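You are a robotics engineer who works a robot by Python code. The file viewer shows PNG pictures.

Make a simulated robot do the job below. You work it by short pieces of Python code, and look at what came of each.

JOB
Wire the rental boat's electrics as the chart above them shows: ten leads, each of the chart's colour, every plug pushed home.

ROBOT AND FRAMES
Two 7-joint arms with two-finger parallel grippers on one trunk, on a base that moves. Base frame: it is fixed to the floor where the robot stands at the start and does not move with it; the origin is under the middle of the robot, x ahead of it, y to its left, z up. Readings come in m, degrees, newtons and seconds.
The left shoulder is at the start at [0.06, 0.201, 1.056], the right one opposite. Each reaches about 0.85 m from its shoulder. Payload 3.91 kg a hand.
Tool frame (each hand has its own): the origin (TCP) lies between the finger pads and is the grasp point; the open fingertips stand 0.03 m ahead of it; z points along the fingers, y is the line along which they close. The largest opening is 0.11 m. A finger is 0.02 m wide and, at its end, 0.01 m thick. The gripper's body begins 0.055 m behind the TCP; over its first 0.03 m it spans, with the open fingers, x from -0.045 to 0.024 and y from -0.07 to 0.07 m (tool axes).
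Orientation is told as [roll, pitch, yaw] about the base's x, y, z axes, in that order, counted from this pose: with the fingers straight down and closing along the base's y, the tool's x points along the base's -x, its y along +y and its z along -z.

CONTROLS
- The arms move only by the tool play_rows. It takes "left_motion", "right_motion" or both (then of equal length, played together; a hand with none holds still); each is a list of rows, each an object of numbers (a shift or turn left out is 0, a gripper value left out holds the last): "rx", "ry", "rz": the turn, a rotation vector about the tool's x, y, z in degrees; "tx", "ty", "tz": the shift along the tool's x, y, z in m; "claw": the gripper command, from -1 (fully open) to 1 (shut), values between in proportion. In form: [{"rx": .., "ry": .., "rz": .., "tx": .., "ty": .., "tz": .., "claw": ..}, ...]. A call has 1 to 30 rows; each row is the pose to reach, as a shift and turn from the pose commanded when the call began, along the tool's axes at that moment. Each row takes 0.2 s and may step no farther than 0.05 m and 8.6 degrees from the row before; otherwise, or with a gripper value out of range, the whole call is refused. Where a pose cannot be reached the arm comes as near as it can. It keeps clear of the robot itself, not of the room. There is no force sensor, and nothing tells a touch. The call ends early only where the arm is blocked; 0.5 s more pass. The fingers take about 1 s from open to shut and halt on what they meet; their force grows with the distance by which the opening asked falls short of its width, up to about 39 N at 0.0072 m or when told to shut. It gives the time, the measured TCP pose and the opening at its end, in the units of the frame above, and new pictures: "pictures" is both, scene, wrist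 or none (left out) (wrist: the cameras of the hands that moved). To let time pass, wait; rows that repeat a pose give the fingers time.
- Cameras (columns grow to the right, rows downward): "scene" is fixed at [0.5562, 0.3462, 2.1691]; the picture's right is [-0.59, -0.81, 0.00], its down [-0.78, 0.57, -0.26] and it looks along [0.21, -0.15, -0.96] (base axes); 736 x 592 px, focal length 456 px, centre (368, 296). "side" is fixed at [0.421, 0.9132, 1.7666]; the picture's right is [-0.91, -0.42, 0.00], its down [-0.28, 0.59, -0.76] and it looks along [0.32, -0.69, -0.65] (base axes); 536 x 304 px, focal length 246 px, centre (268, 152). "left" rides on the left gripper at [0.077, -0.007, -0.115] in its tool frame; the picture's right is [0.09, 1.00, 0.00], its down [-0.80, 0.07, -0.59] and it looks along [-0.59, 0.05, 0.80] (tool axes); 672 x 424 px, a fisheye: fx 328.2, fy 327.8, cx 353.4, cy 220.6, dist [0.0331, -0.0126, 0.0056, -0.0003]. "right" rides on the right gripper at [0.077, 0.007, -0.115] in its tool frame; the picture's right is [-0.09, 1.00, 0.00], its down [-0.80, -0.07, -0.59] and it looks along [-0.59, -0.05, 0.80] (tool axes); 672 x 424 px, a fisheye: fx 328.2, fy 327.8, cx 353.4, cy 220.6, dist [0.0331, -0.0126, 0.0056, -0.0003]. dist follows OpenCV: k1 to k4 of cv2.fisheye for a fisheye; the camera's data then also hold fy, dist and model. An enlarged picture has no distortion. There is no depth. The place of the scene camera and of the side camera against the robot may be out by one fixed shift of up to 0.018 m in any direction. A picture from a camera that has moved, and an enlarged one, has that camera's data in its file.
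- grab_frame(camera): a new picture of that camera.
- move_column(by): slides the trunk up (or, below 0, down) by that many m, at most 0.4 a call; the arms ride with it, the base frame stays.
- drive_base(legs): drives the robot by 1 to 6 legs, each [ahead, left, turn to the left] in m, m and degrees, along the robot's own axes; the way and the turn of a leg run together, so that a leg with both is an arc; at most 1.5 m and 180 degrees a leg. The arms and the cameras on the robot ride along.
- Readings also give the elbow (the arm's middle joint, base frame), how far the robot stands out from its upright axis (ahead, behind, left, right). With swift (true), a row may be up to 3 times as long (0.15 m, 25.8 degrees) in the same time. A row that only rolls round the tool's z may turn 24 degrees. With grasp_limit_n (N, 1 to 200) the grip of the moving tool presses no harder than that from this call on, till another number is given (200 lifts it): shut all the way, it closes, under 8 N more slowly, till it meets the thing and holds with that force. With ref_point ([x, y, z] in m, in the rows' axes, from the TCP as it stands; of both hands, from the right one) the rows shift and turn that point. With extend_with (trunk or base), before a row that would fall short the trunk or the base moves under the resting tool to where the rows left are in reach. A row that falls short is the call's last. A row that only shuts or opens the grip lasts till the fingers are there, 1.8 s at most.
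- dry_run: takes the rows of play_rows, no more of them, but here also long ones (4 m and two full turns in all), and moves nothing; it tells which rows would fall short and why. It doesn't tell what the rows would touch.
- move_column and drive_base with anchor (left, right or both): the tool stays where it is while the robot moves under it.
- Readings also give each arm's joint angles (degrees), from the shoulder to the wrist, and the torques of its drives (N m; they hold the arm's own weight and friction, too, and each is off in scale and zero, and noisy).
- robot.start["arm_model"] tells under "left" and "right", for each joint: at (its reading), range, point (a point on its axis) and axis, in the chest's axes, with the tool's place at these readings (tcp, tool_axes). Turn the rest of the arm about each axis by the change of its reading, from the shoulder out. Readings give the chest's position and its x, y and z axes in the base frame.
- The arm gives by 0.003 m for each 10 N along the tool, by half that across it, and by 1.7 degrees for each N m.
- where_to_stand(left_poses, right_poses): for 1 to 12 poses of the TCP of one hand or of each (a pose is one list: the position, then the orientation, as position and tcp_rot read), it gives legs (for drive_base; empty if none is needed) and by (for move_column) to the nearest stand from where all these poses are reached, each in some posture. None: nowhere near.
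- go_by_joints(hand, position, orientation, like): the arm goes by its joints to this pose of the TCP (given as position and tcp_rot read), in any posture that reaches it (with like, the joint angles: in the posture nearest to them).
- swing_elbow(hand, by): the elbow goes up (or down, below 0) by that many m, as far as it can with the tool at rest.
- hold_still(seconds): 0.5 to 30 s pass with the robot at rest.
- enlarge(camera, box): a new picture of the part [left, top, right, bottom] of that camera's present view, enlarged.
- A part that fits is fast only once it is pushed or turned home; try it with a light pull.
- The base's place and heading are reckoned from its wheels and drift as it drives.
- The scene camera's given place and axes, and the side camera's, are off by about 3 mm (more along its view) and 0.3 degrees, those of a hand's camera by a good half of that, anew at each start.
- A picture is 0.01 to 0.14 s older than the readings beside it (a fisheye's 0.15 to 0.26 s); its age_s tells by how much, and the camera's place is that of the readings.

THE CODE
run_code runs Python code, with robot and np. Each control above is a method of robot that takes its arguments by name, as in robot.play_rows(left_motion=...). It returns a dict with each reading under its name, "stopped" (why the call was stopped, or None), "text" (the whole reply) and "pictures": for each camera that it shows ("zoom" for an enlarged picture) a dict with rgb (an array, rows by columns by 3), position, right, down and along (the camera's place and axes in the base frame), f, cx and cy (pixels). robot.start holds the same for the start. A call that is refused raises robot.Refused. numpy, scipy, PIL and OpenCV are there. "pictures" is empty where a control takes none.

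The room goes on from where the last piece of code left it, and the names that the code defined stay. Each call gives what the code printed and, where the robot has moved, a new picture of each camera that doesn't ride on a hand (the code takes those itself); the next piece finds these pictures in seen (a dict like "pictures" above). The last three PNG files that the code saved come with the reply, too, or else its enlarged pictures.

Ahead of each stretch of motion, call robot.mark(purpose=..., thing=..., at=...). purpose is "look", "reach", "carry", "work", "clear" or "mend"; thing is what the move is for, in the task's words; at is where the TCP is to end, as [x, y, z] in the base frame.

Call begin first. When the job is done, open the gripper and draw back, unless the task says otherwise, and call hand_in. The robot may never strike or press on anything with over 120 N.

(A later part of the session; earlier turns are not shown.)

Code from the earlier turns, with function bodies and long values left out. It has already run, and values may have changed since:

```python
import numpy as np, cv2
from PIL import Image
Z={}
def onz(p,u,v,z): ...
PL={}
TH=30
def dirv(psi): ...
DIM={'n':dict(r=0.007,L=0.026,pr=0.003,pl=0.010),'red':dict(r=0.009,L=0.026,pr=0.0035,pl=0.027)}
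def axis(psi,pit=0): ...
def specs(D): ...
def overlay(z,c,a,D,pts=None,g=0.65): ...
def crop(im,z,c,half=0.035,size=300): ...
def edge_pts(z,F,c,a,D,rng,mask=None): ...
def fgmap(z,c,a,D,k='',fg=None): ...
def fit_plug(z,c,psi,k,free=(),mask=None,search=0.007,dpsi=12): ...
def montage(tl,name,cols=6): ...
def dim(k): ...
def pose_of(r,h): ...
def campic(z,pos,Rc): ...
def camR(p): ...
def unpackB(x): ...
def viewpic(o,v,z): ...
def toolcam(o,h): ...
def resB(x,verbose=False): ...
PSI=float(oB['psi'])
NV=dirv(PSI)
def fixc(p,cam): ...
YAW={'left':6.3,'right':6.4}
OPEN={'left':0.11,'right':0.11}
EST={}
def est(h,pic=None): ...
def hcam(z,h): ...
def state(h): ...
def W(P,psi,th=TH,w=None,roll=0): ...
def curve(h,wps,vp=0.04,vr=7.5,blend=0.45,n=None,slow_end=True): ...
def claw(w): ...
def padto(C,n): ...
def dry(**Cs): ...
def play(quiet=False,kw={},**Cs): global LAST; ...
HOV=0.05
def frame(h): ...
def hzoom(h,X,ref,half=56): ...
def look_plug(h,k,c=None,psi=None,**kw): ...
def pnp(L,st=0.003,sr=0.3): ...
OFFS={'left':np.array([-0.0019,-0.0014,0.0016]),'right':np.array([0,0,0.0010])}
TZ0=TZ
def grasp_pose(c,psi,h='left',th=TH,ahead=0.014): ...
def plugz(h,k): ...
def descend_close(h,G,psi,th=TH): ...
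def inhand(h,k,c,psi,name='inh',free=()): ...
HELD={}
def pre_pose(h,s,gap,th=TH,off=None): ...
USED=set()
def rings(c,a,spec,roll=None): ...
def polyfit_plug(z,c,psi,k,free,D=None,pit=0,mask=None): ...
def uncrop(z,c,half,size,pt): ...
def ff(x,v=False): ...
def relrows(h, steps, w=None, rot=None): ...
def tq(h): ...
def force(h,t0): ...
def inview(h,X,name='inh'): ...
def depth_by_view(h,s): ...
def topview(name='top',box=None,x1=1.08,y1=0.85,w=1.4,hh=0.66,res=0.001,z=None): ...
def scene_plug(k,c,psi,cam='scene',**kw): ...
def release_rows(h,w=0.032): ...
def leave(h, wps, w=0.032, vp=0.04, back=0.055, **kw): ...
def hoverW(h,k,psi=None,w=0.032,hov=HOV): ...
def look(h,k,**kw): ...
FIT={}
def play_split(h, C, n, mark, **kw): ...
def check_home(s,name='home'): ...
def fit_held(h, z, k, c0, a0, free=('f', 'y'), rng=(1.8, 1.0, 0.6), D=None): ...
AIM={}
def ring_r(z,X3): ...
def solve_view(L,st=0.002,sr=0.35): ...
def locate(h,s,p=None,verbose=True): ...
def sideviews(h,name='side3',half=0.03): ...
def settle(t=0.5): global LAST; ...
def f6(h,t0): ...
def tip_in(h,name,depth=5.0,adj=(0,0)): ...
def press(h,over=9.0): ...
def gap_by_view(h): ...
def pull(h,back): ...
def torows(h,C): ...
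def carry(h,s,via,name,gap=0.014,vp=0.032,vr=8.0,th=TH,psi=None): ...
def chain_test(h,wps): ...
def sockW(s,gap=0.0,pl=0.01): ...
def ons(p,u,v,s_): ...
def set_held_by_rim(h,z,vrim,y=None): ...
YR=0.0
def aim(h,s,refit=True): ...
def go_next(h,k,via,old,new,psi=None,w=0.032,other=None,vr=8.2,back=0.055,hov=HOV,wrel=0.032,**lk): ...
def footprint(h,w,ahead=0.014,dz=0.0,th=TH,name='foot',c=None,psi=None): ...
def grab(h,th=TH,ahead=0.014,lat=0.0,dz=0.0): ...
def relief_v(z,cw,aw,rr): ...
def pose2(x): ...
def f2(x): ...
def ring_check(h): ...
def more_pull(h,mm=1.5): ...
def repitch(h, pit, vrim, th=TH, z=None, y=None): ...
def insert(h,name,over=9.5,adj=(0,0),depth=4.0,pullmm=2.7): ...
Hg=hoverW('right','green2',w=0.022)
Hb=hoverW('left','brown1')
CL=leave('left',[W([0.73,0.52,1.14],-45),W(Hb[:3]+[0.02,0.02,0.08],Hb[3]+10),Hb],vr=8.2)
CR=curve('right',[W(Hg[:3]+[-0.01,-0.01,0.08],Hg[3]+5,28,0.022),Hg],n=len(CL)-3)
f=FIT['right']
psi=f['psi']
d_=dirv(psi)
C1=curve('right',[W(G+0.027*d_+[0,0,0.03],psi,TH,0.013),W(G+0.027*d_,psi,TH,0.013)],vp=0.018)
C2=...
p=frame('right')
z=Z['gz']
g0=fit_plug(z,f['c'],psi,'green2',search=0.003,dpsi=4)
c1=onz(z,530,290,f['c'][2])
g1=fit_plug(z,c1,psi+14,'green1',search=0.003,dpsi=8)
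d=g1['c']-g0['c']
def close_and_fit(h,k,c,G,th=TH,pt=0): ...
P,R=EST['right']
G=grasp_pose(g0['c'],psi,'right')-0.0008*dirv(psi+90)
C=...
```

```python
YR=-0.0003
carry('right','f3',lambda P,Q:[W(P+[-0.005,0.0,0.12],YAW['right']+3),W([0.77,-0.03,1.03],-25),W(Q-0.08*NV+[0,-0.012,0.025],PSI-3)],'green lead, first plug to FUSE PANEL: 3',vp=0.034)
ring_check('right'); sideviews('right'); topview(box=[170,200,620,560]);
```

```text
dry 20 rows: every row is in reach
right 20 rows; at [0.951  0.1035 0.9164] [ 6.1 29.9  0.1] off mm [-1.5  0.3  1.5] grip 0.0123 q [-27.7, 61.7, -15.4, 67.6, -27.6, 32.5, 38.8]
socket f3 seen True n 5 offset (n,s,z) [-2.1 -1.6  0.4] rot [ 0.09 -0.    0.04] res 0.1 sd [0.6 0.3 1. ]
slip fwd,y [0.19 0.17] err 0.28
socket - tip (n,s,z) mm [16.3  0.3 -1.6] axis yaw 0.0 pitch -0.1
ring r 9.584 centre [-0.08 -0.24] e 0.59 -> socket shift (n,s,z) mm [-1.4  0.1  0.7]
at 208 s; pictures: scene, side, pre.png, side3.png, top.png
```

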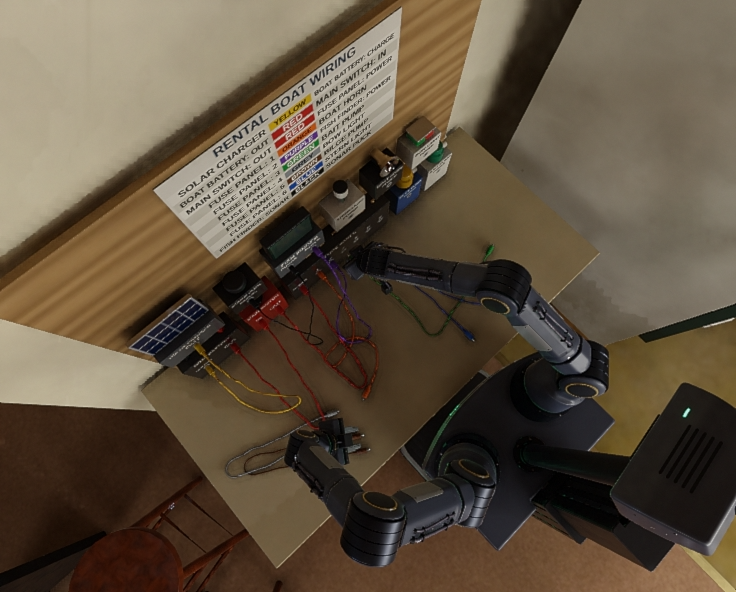

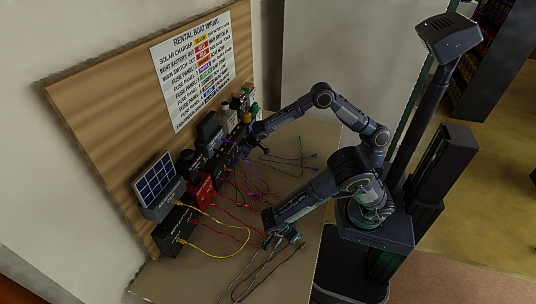

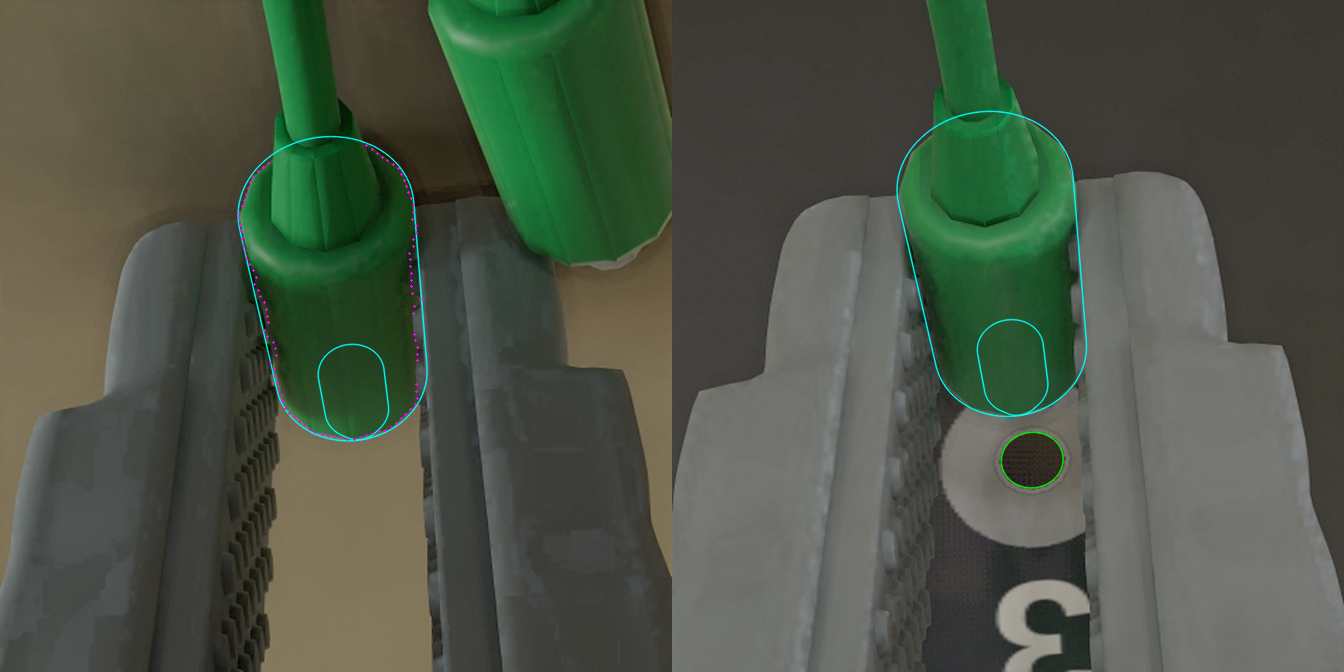

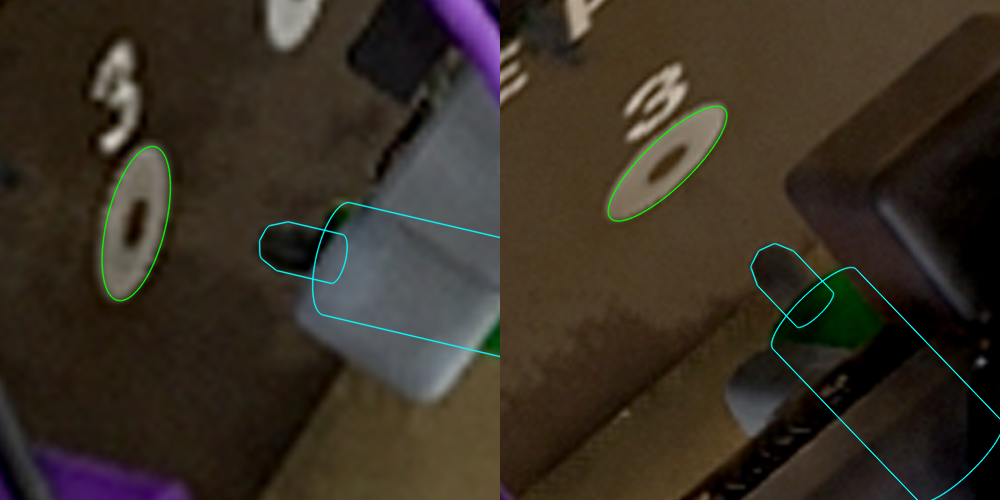

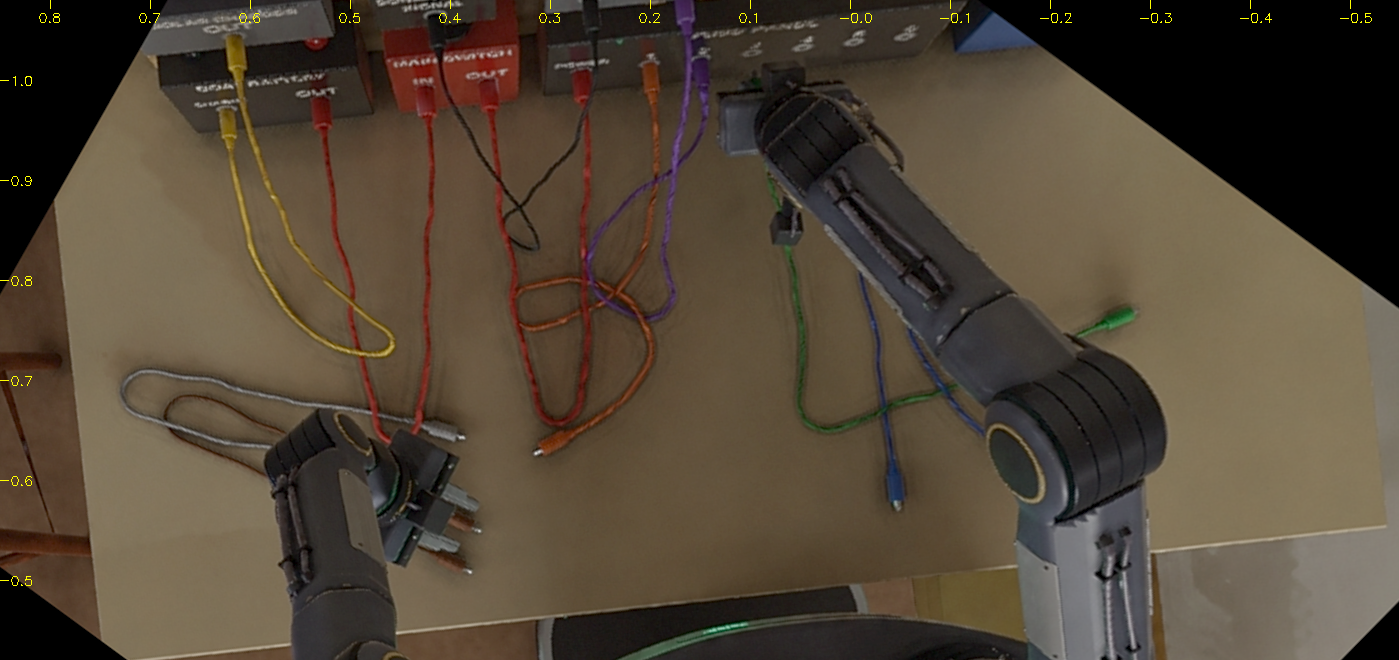

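```python
insert('right','green lead, first plug into FUSE PANEL: 3',adj=(-0.1,0.3))
PL['green1']=scene_plug('green1',[0.761,-0.27],-68)
```

```text
tip in: moved [19.3  0.5 -1.4] of 20.3 force [6.3 1.8 0.1] dtau [-0.16 -0.92  0.22 -2.37 -0.15 -0.81 -0.09]
press: force [29.1  4.9 -0.5] dtau [ 0.61 -4.16 -1.6  -9.06 -1.74 -4.8   0.02] tilt 28.5
pull: force [-9.1 -3.3  1.3] dtau [ 0.21  0.42 -0.75  2.72  0.03  1.38  0.08] tilt 30.5
socket f3 seen False n 4 offset (n,s,z) [-2.6 -1.8  0.9] rot [-0.08 -0.   -0.1 ] res 0.2 sd [0.9 0.2 0.9]
face - socket (n,s,z) mm [-0.2 -0.2 -0.2] slip [0.  0.1]
green1 scene [ 0.7607 -0.2678  0.8273] -68.4 err 0.2 96
at 212 s; pictures: scene, side, seat.png, sp_green1.png
```

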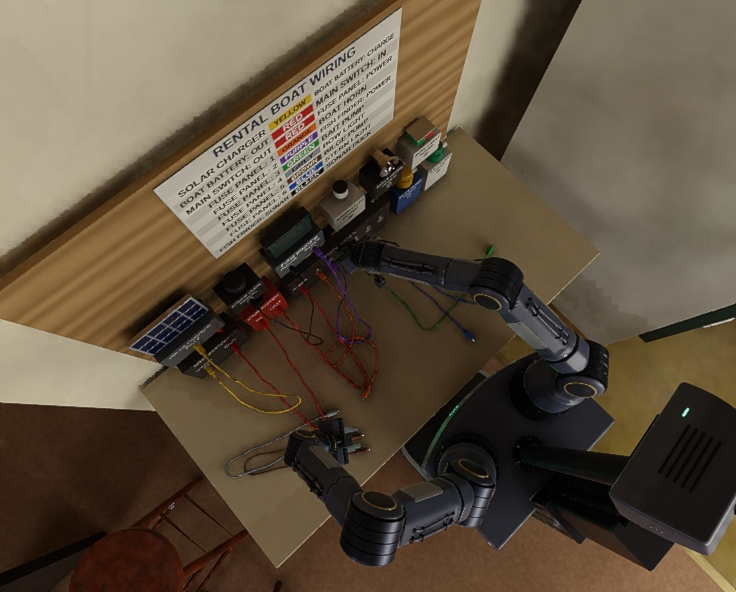

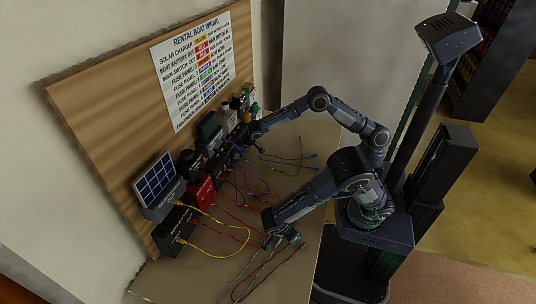

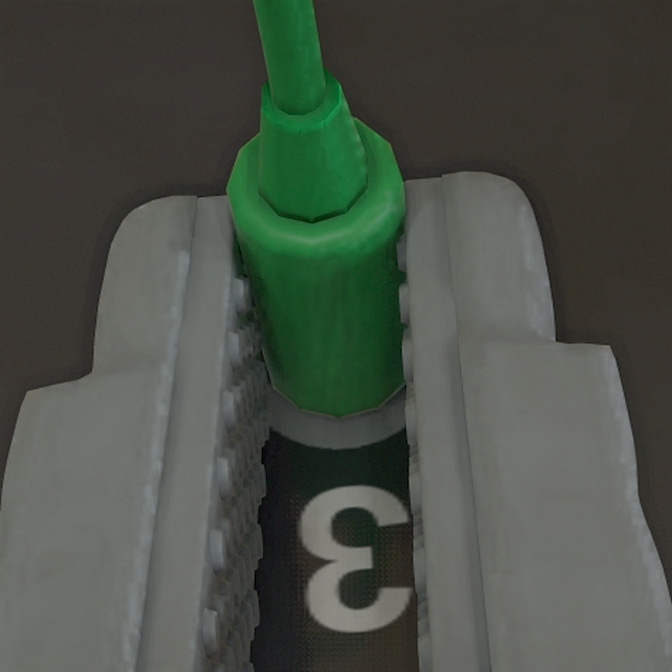

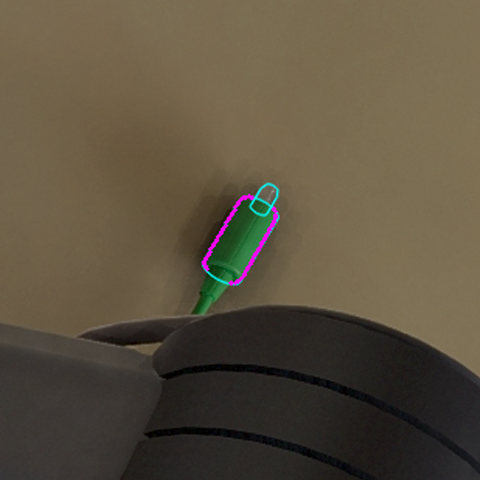

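```python
OFFS['right']=np.array([-0.0023,-0.002,0.0008])
Hg=hoverW('right','green1'); P,R=EST['right']
r=chain_test('right',[W(P-R[:,2]*0.055,PSI),W([0.80,-0.12,1.05],-40),Hg,W(Hg[:3]-[0,0,HOV],Hg[3]),W(Hg[:3]+[0.01,0,0.07],Hg[3]),sockW('bait',0.06),sockW('bait'),W(sockW('bait')[:3]+0.01*NV,PSI)])
if 'every row' in r['text']:
    f=go_next('right','green1',lambda Hw:[W([0.82,-0.08,1.04],-35),W(Hw[:3]+[0,0.02,0.06],Hw[3]+4)],'green lead, first plug','green lead, second plug')
    check_home('f3')
```

```text
segment ends [ 2  8 12 13 16 24 26 27]
dry 27 rows: every row is in reach
dry 15 rows: every row is in reach
right 15 rows; at [ 0.7556 -0.2553  0.9017] [-68.4  29.7   0.1] off mm [ 2.4  1.4 -0.3] grip 0.0319 q [-33.6, 43.5, -54.3, 114.2, -33.2, 23.5, 95.9]
green1 at [ 0.7583 -0.2698  0.8281] psi -67.9 moved mm [-0. -0.  0.] err 0.13 96 pit 0.0 {'r': 6.9, 'L': 26.0, 'pr': 3.0, 'pl': 10.0}
at 217 s; pictures: scene, side, look.png, home.png
```

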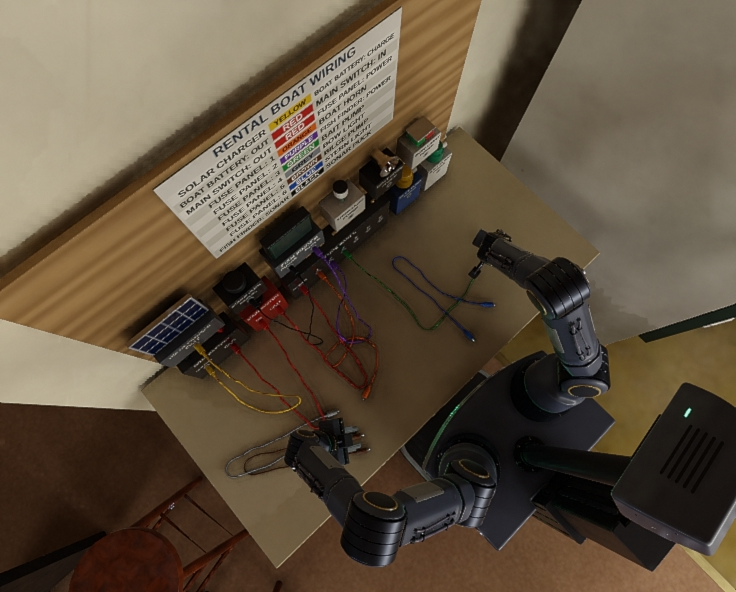

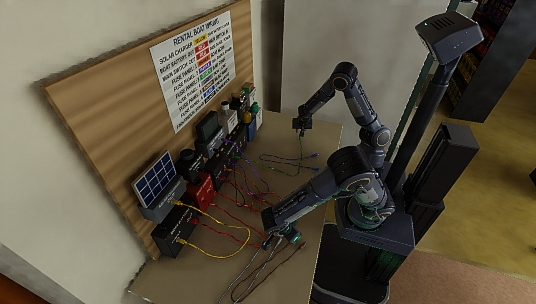

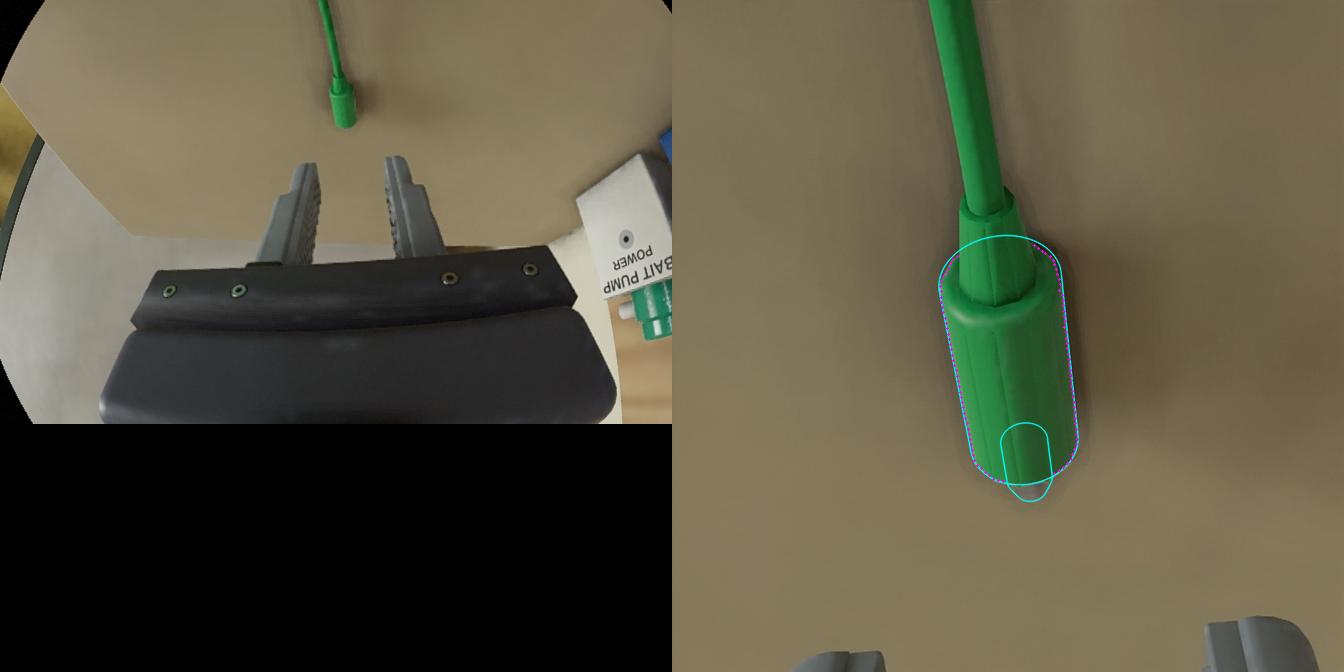

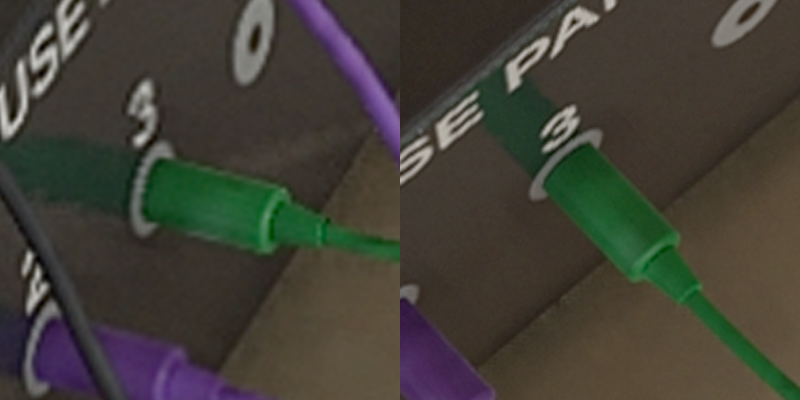

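```python
g=grab('right',ahead=0.0145)
carry('right','bait',lambda P,Q:[W(P+[0.01,-0.005,0.09],YAW['right']+6),W(Q-0.08*NV+[0,0.0,0.025],PSI-12)],'green lead, second plug to BAIT PUMP',vp=0.03)
ring_check('right'); sideviews('right'); topview(box=[170,200,620,560]);
```

```text
right 6 rows; at [ 0.751  -0.2571  0.8539] [-68.3  30.2   0.2] off mm [-1.9 -0.7  1.9] grip 0.0122 q [-30.7, 53.1, -54.0, 115.0, -31.9, 14.4, 99.9]
held green1 fwd/y/up mm [ 14.7   -0.11 -24.33] err 0.25 | by size: dfwd,dy,dup [ 4.29 -0.32 -2.51] 0.09
dry 14 rows: every row is in reach
right 14 rows; at [ 0.9914 -0.2853  0.9139] [ 5.9 29.7  0.4] off mm [-0.9  1.1 -1.1] grip 0.0122 q [26.4, 48.7, 11.8, 65.0, -26.0, 34.0, -9.0]
socket bait seen True n 2 offset (n,s,z) [-2.9 -2.5  1.9] rot [0.06 0.06 0.  ] res 0.0 sd [0.7 1.  1. ]
slip fwd,y [-0.14  0.01] err 0.33
socket - tip (n,s,z) mm [14.4 -1.4  3.1] axis yaw 0.0 pitch -0.2
ring r 9.604 centre [ 0.04 -0.19] e 0.28 -> socket shift (n,s,z) mm [-1.7  0.1  0.8]
at 223 s; pictures: scene, side, pre.png, side3.png, top.png
```

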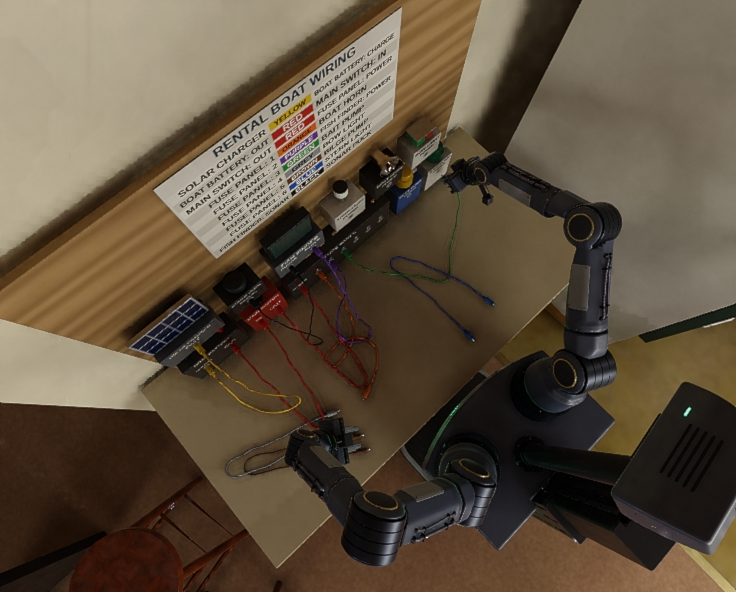

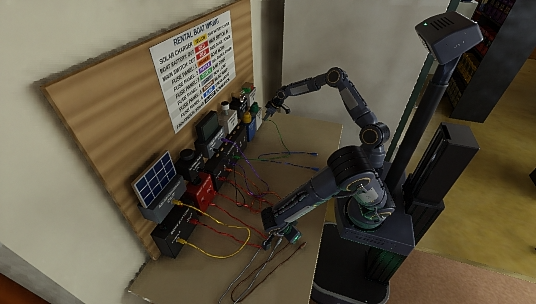

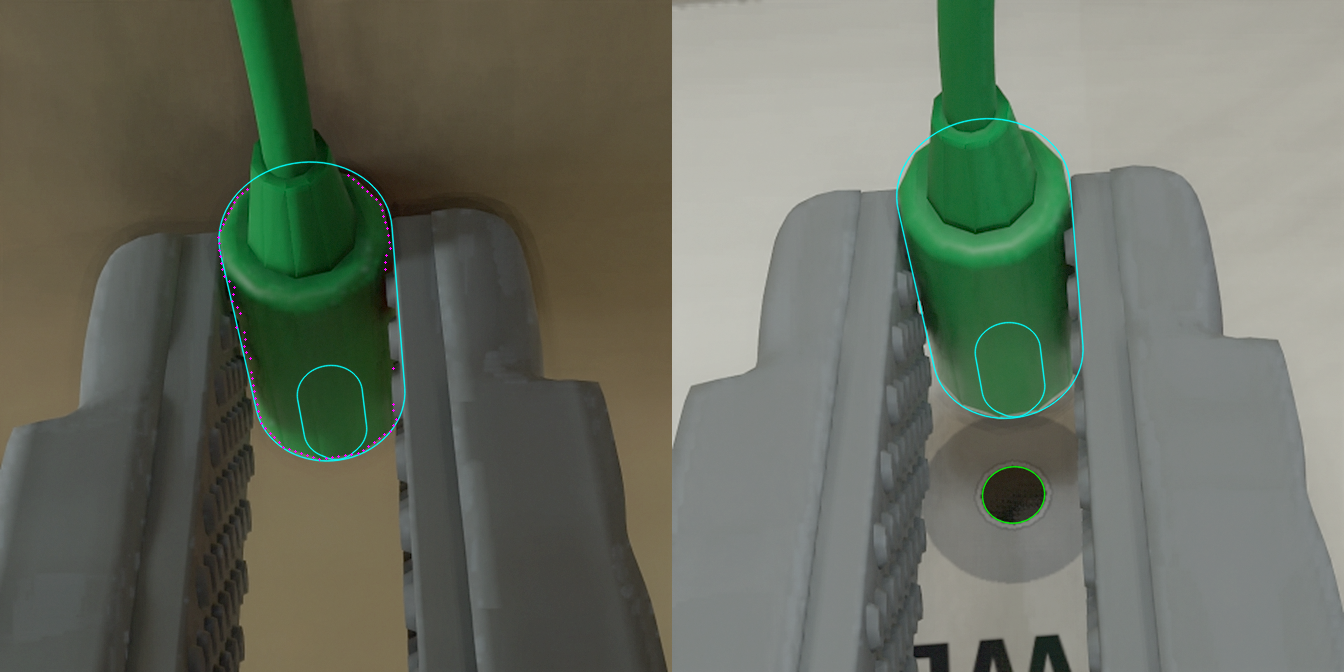

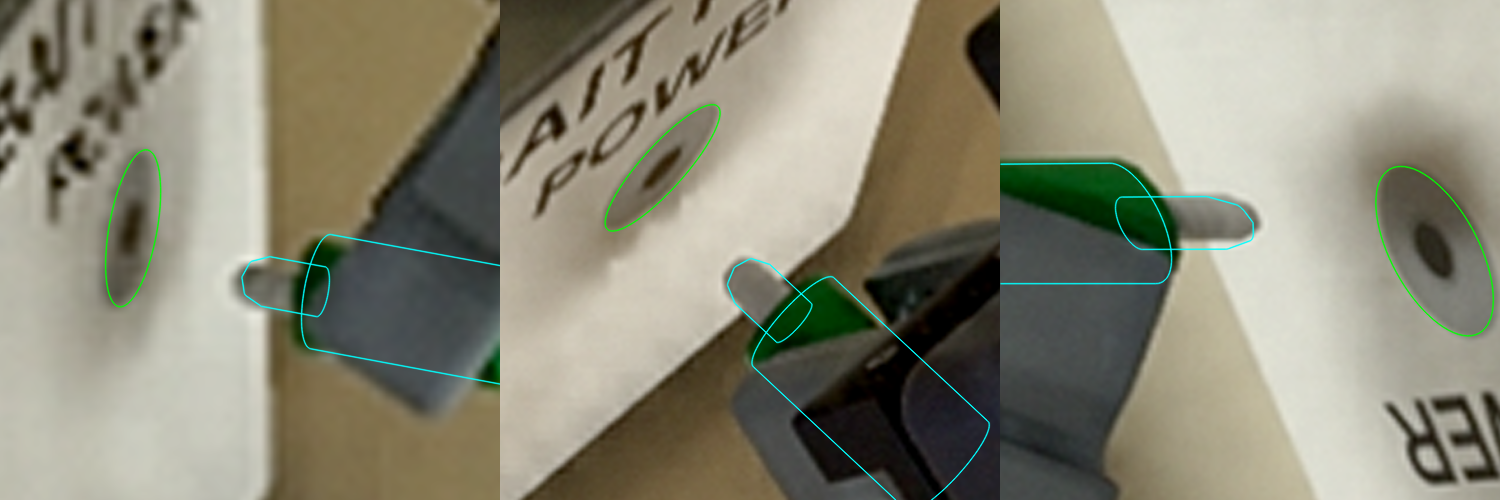

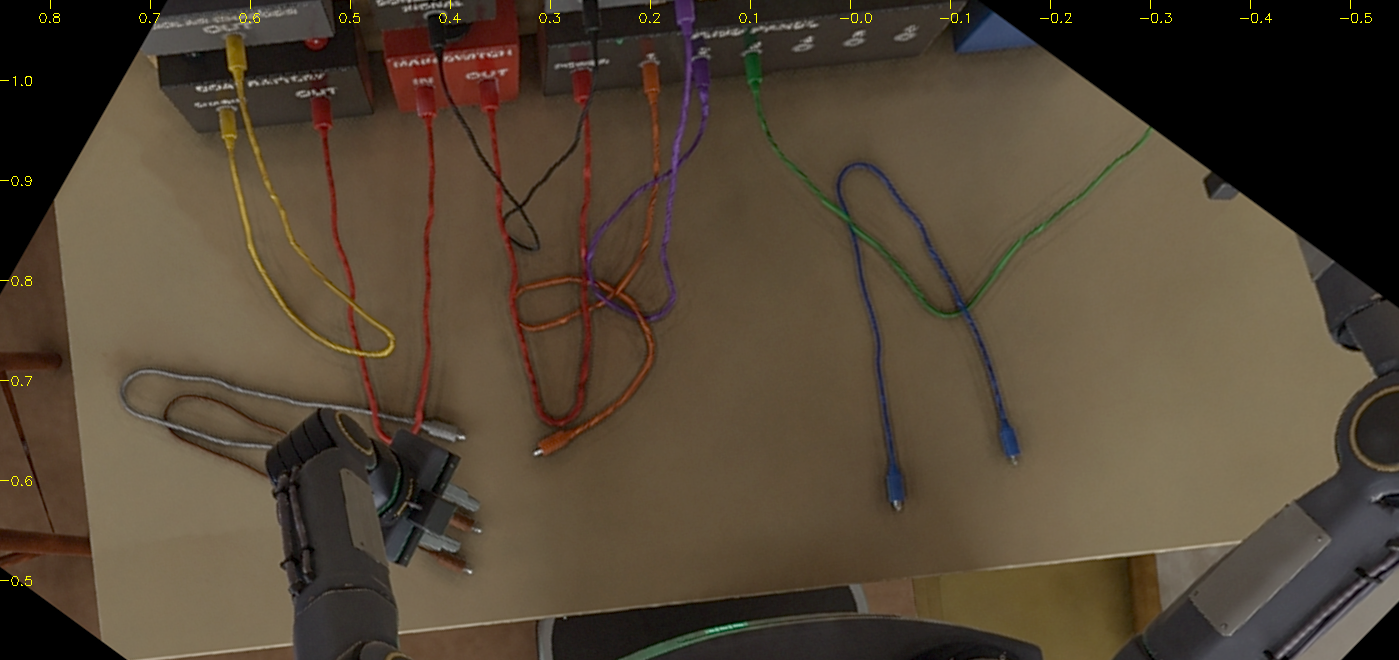

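```python
AIM['right']['d'][0]-=1.0
insert('right','green lead, second plug into BAIT PUMP',adj=(0,0.5))
```

```text
tip in: moved [16.9 -1.3  3.2] of 17.4 force [ 3.7 -0.2  3.4] dtau [-1.9  -2.44  0.63 -1.96 -0.06 -1.14  0.06]
press: force [26.8 -4.  -0.5] dtau [-4.57 -2.28  1.9  -6.82  0.3  -5.02 -0.07] tilt 28.4
pull: force [-11.5   2.    5.6] dtau [ 0.33 -2.32 -0.25  1.4  -0.02  1.5  -0.04] tilt 30.2
socket bait seen False n 1 offset (n,s,z) [-2.3 -2.1  0.8] rot [0.01 0.01 0.03] res 0.0 sd [1.7 1.4 1.3]
face - socket (n,s,z) mm [-1.3 -0.3  0.9] slip [ 0.1 -0.2]
at 226 s; pictures: scene, side, seat.png
```

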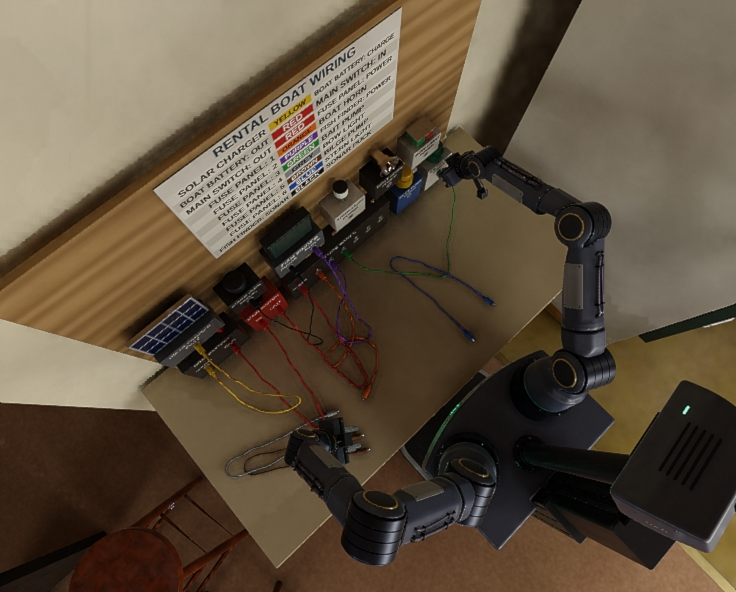

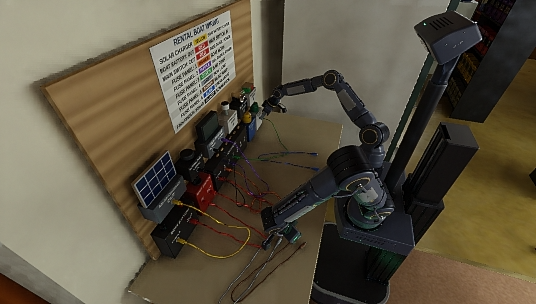

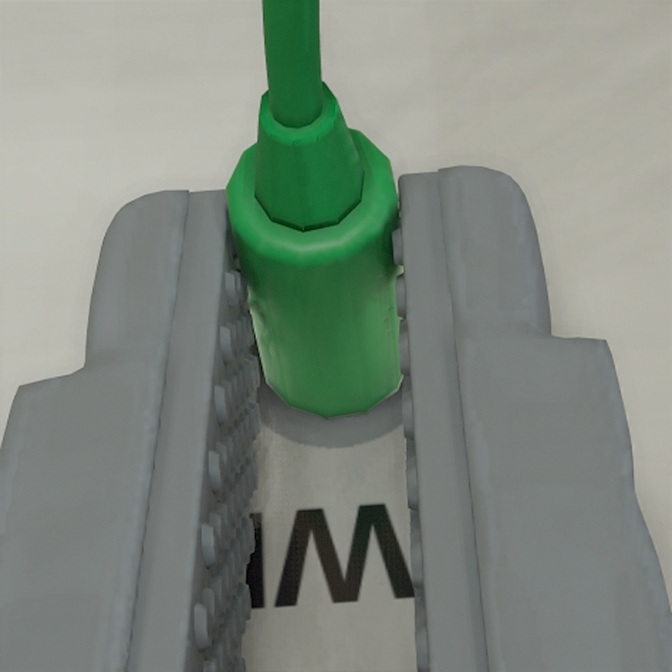

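```python
import inspect
topview(box=[170,200,620,560])
look('left','brown1')
```

```text
brown1 at [0.5561 0.3894 0.8282] psi -114.8 moved mm [-0.9  0.9  0. ] err 0.15 96 pit 0.0 {'r': 6.9, 'L': 26.0, 'pr': 3.0, 'pl': 10.0}
at 226 s; pictures: top.png, look.png
```

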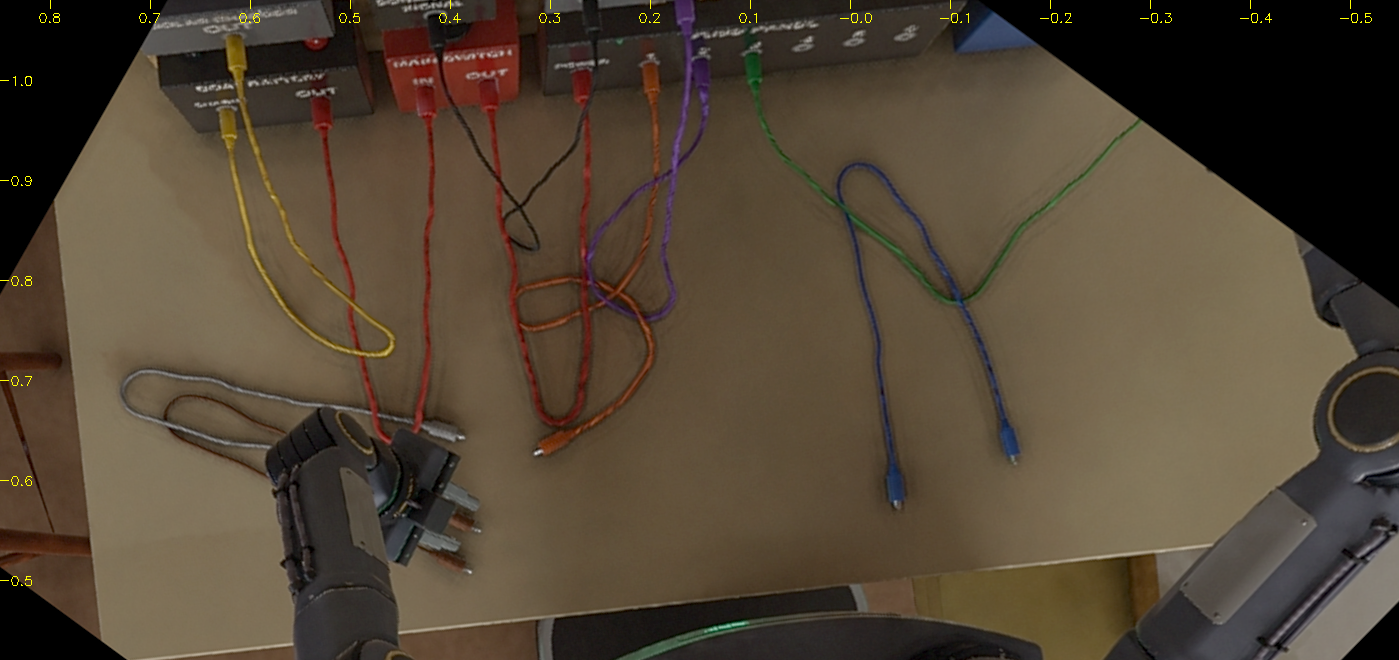

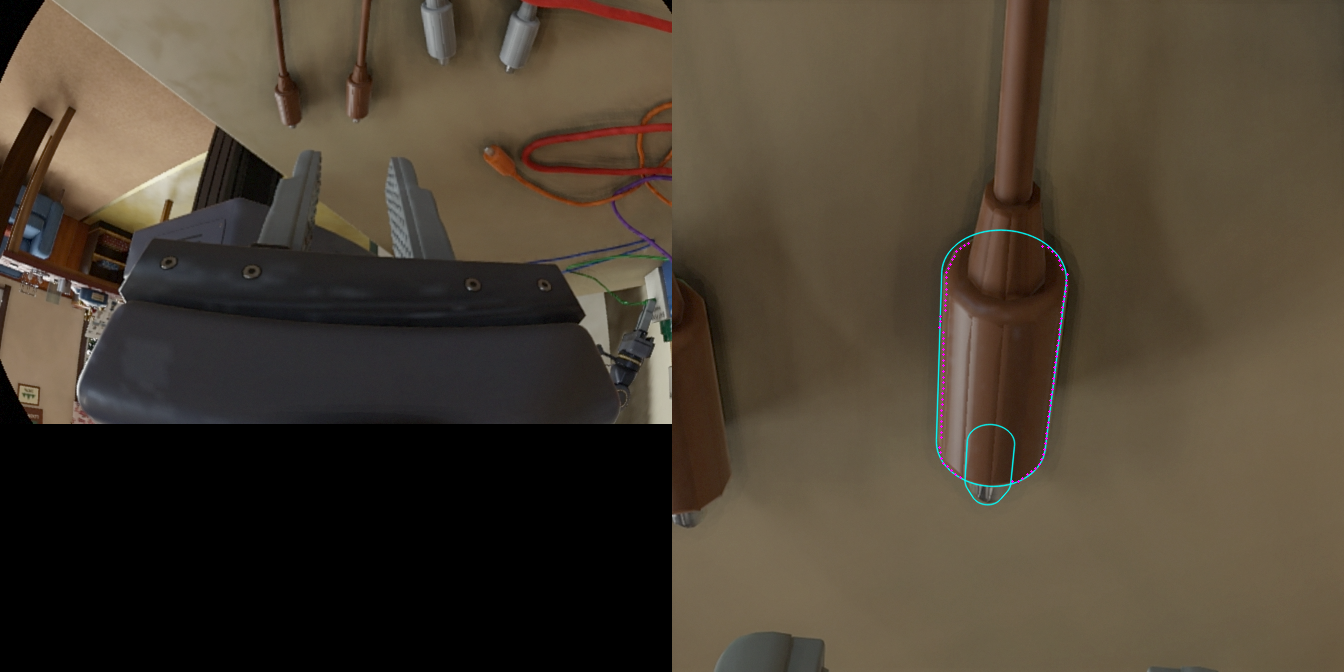

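```python
USED.add('bait') if isinstance(USED,set) else None
print(USED)
PL['blue2']=scene_plug('blue2',[0.64,-0.16],-163)
PL['blue1']=scene_plug('blue1',[0.594,-0.045],-173)
print(YAW,OPEN,state('right'),state('left'))
```

```text
{'f3', 'bait', 'fpp', 'f2', 'ffsonar', 'puck', 'ffpower', 'batout', 'swout', 'charge', 'f1', 'solar', 'swin'}
blue2 scene [ 0.6371 -0.1594  0.8273] -164.4 err 0.05 94
blue1 scene [ 0.5915 -0.0451  0.8273] -173.2 err 0.06 94
{'left': np.float64(-116.5), 'right': np.float64(6.1000000000000005)} {'left': np.float64(0.032), 'right': np.float64(0.0)} [ 1.0151 -0.2846  0.9158  6.0752 30.245  -0.1343  0.    ] [   0.5617    0.4008    0.9019 -116.8907   30.3267    0.3082    0.032 ]
at 226 s; pictures: sp_blue2.png, sp_blue1.png
```

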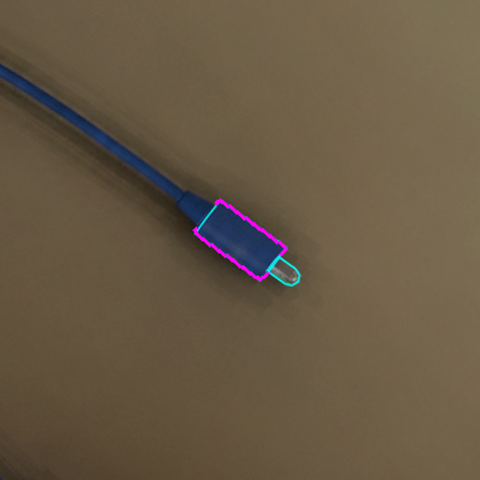

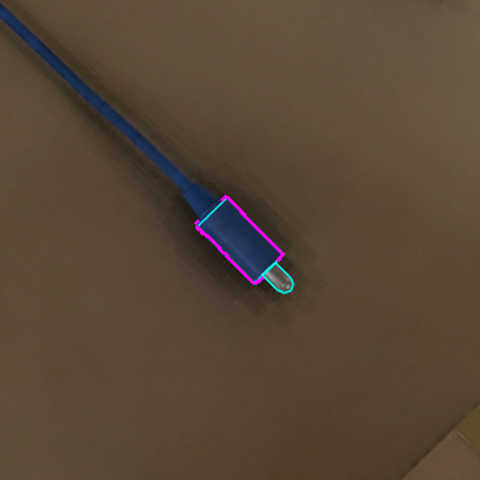

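```python
Hw=hoverW('right','blue2'); print(Hw)
chain_test('right',[W([0.988,-0.288,0.963],6),W([0.85,-0.25,1.0],-55),Hw,W(Hw[:3]-[0,0,0.05],Hw[3]),W([0.68,-0.16,0.95],-140),W([0.86,-0.08,0.95],-20),sockW('f6',0.014),sockW('f6',-0.01)])
```

```text
[   0.6483   -0.1577    0.902  -164.3895   30.        0.        0.032 ]
segment ends [ 1  5 12 13 15 23 25 26]
dry 26 rows: every row is in reach
at 226 s; pictures: scene, side
```

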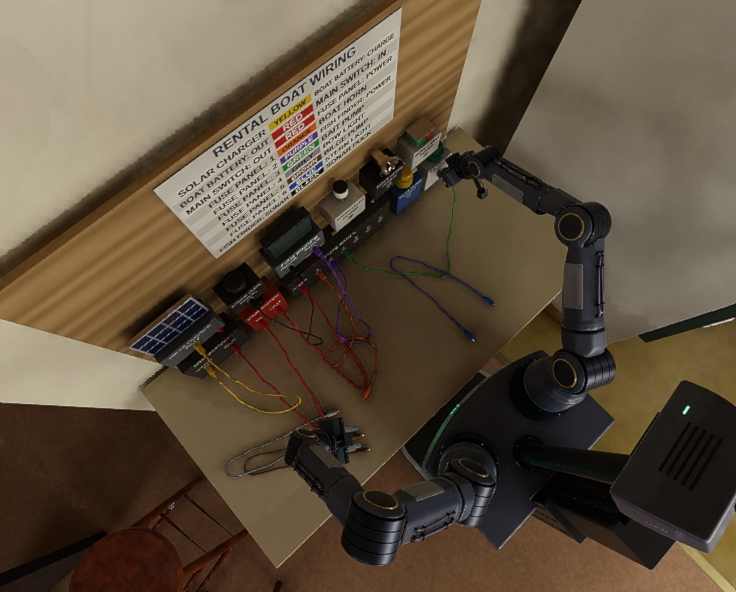

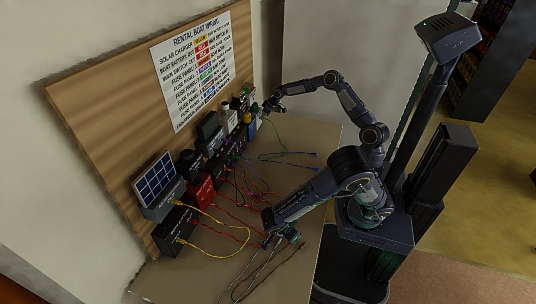

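```python
go_next('right','blue2',lambda Hw:[W([0.85,-0.25,1.0],-55),W(Hw[:3]+[0.03,-0.01,0.04],-145)],'green lead, plug in BAIT PUMP','blue lead, first plug')
check_home('bait')
```

```text
dry 24 rows: every row is in reach
right 24 rows; at [ 0.6493 -0.1561  0.9028] [-164.7   30.     0.5] off mm [1.  1.6 0.8] grip 0.0327 q [-31.8, 44.8, -46.8, 107.9, 2.5, 65.0, 161.9]
blue2 at [ 0.634  -0.1605  0.8281] psi -164.8 moved mm [-0.8  0.9  0. ] err 0.04 97 pit 0.0 {'r': 6.9, 'L': 26.0, 'pr': 3.0, 'pl': 10.0}
at 233 s; pictures: scene, side, look.png, home.png
```

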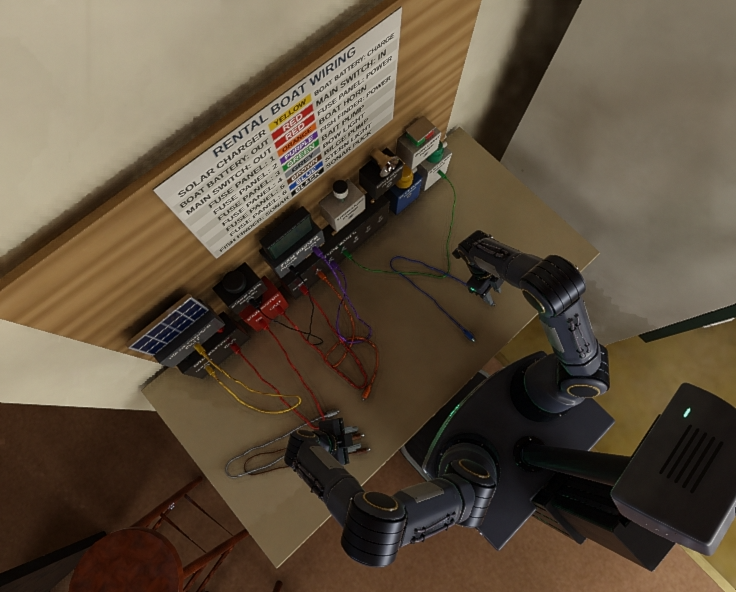

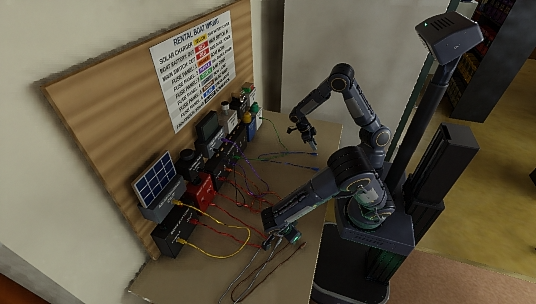

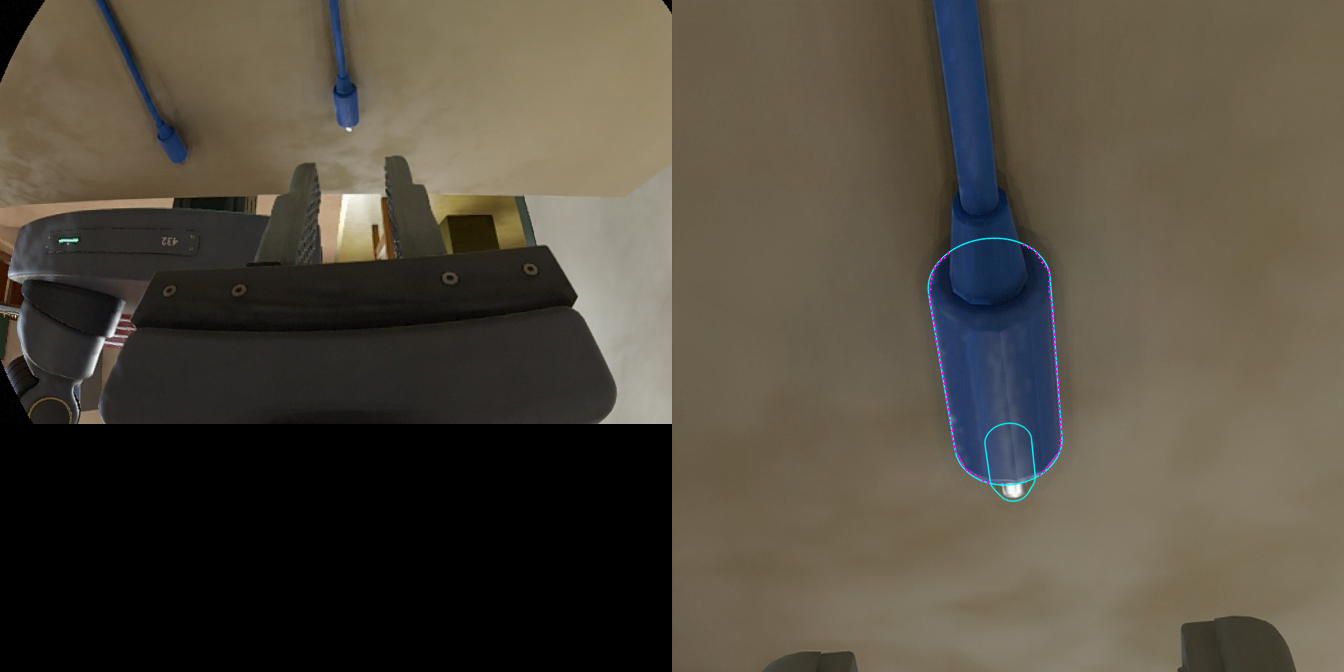

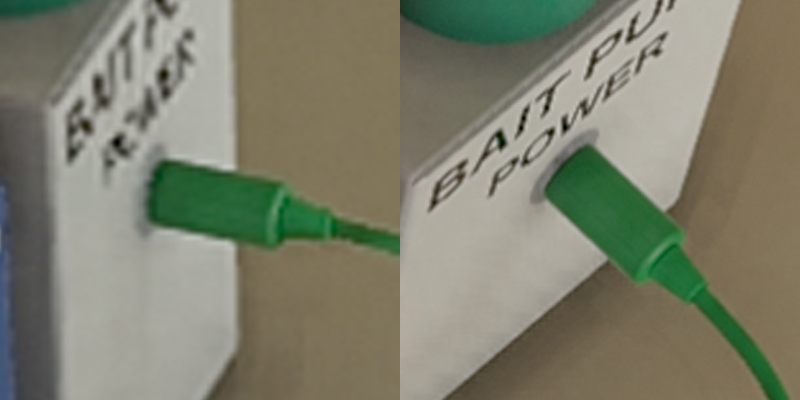

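```python
g=grab('right')
```

```text
right 6 rows; at [ 0.6472 -0.1573  0.8515] [-164.9   30.2   -0.1] off mm [-0.3 -0.5 -0.5] grip 0.0124 q [-28.3, 53.1, -46.5, 107.8, 8.8, 58.3, 157.2]
held blue2 fwd/y/up mm [ 14.22  -0.46 -23.18] err 0.31 | by size: dfwd,dy,dup [ 4.   -0.16 -2.44] 0.15
at 236 s; pictures: scene, side, held.png
```

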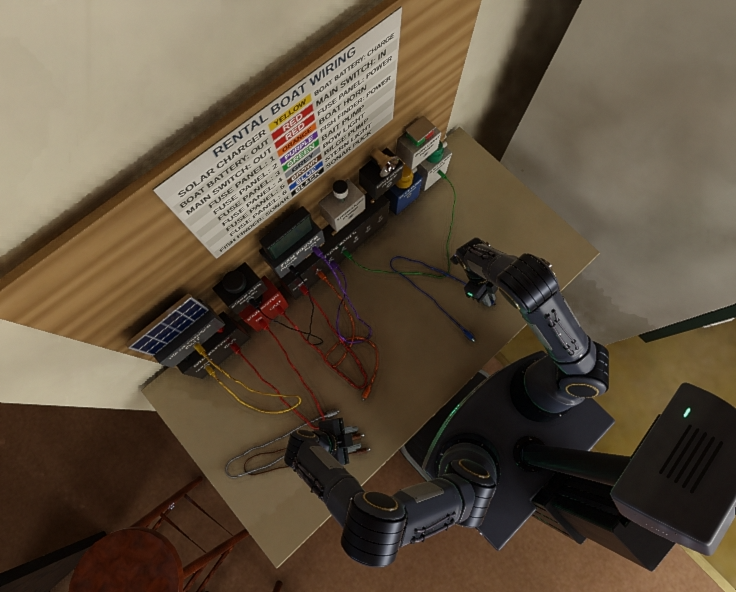

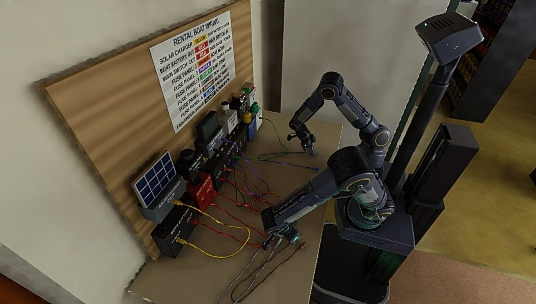

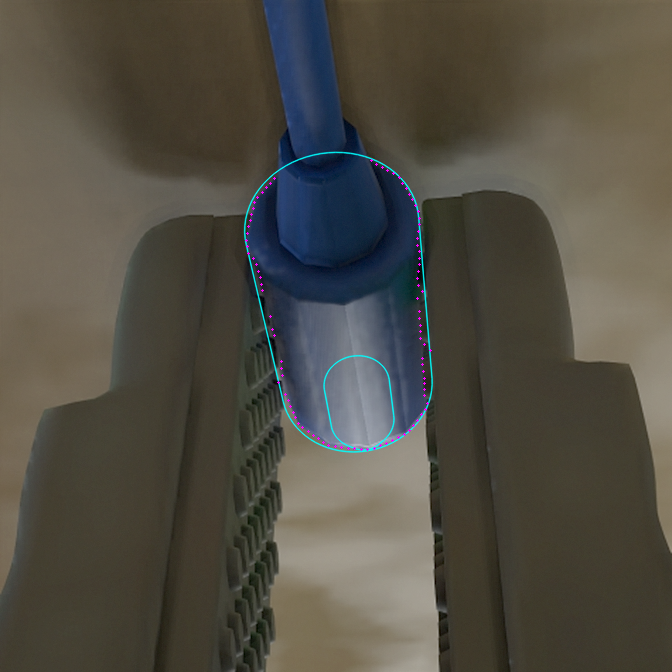

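```python
d=carry('right','f6',lambda P,Q:[W(P+[0.01,0,0.07],-160),W([0.78,-0.125,0.96],-70),W(Q-0.075*NV+[0,0,0.015],PSI-4)],'blue lead, first plug to FUSE PANEL 6')
if d is not None:
    ring_check('right'); sideviews('right')
```

```text
dry 26 rows: every row is in reach
right 26 rows; at [ 0.9651 -0.0429  0.9171] [ 6.2 30.5 -0.1] off mm [-1.7 -0.1  3.2] grip 0.0124 q [-7.0, 50.7, -3.4, 77.5, -40.7, 27.5, 32.8]
socket f6 seen True n 4 offset (n,s,z) [-2.3 -2.3  1. ] rot [0.11 0.03 0.04] res 0.1 sd [0.5 0.5 0.9]
slip fwd,y [-0.47  0.26] err 0.29
socket - tip (n,s,z) mm [15.4 -0.4 -2.5] axis yaw 0.1 pitch 0.5
ring r 9.738 centre [-0.01  0.04] e 0.89 -> socket shift (n,s,z) mm [-4.2  0.2  2. ]
at 242 s; pictures: scene, side, pre.png, side3.png
```

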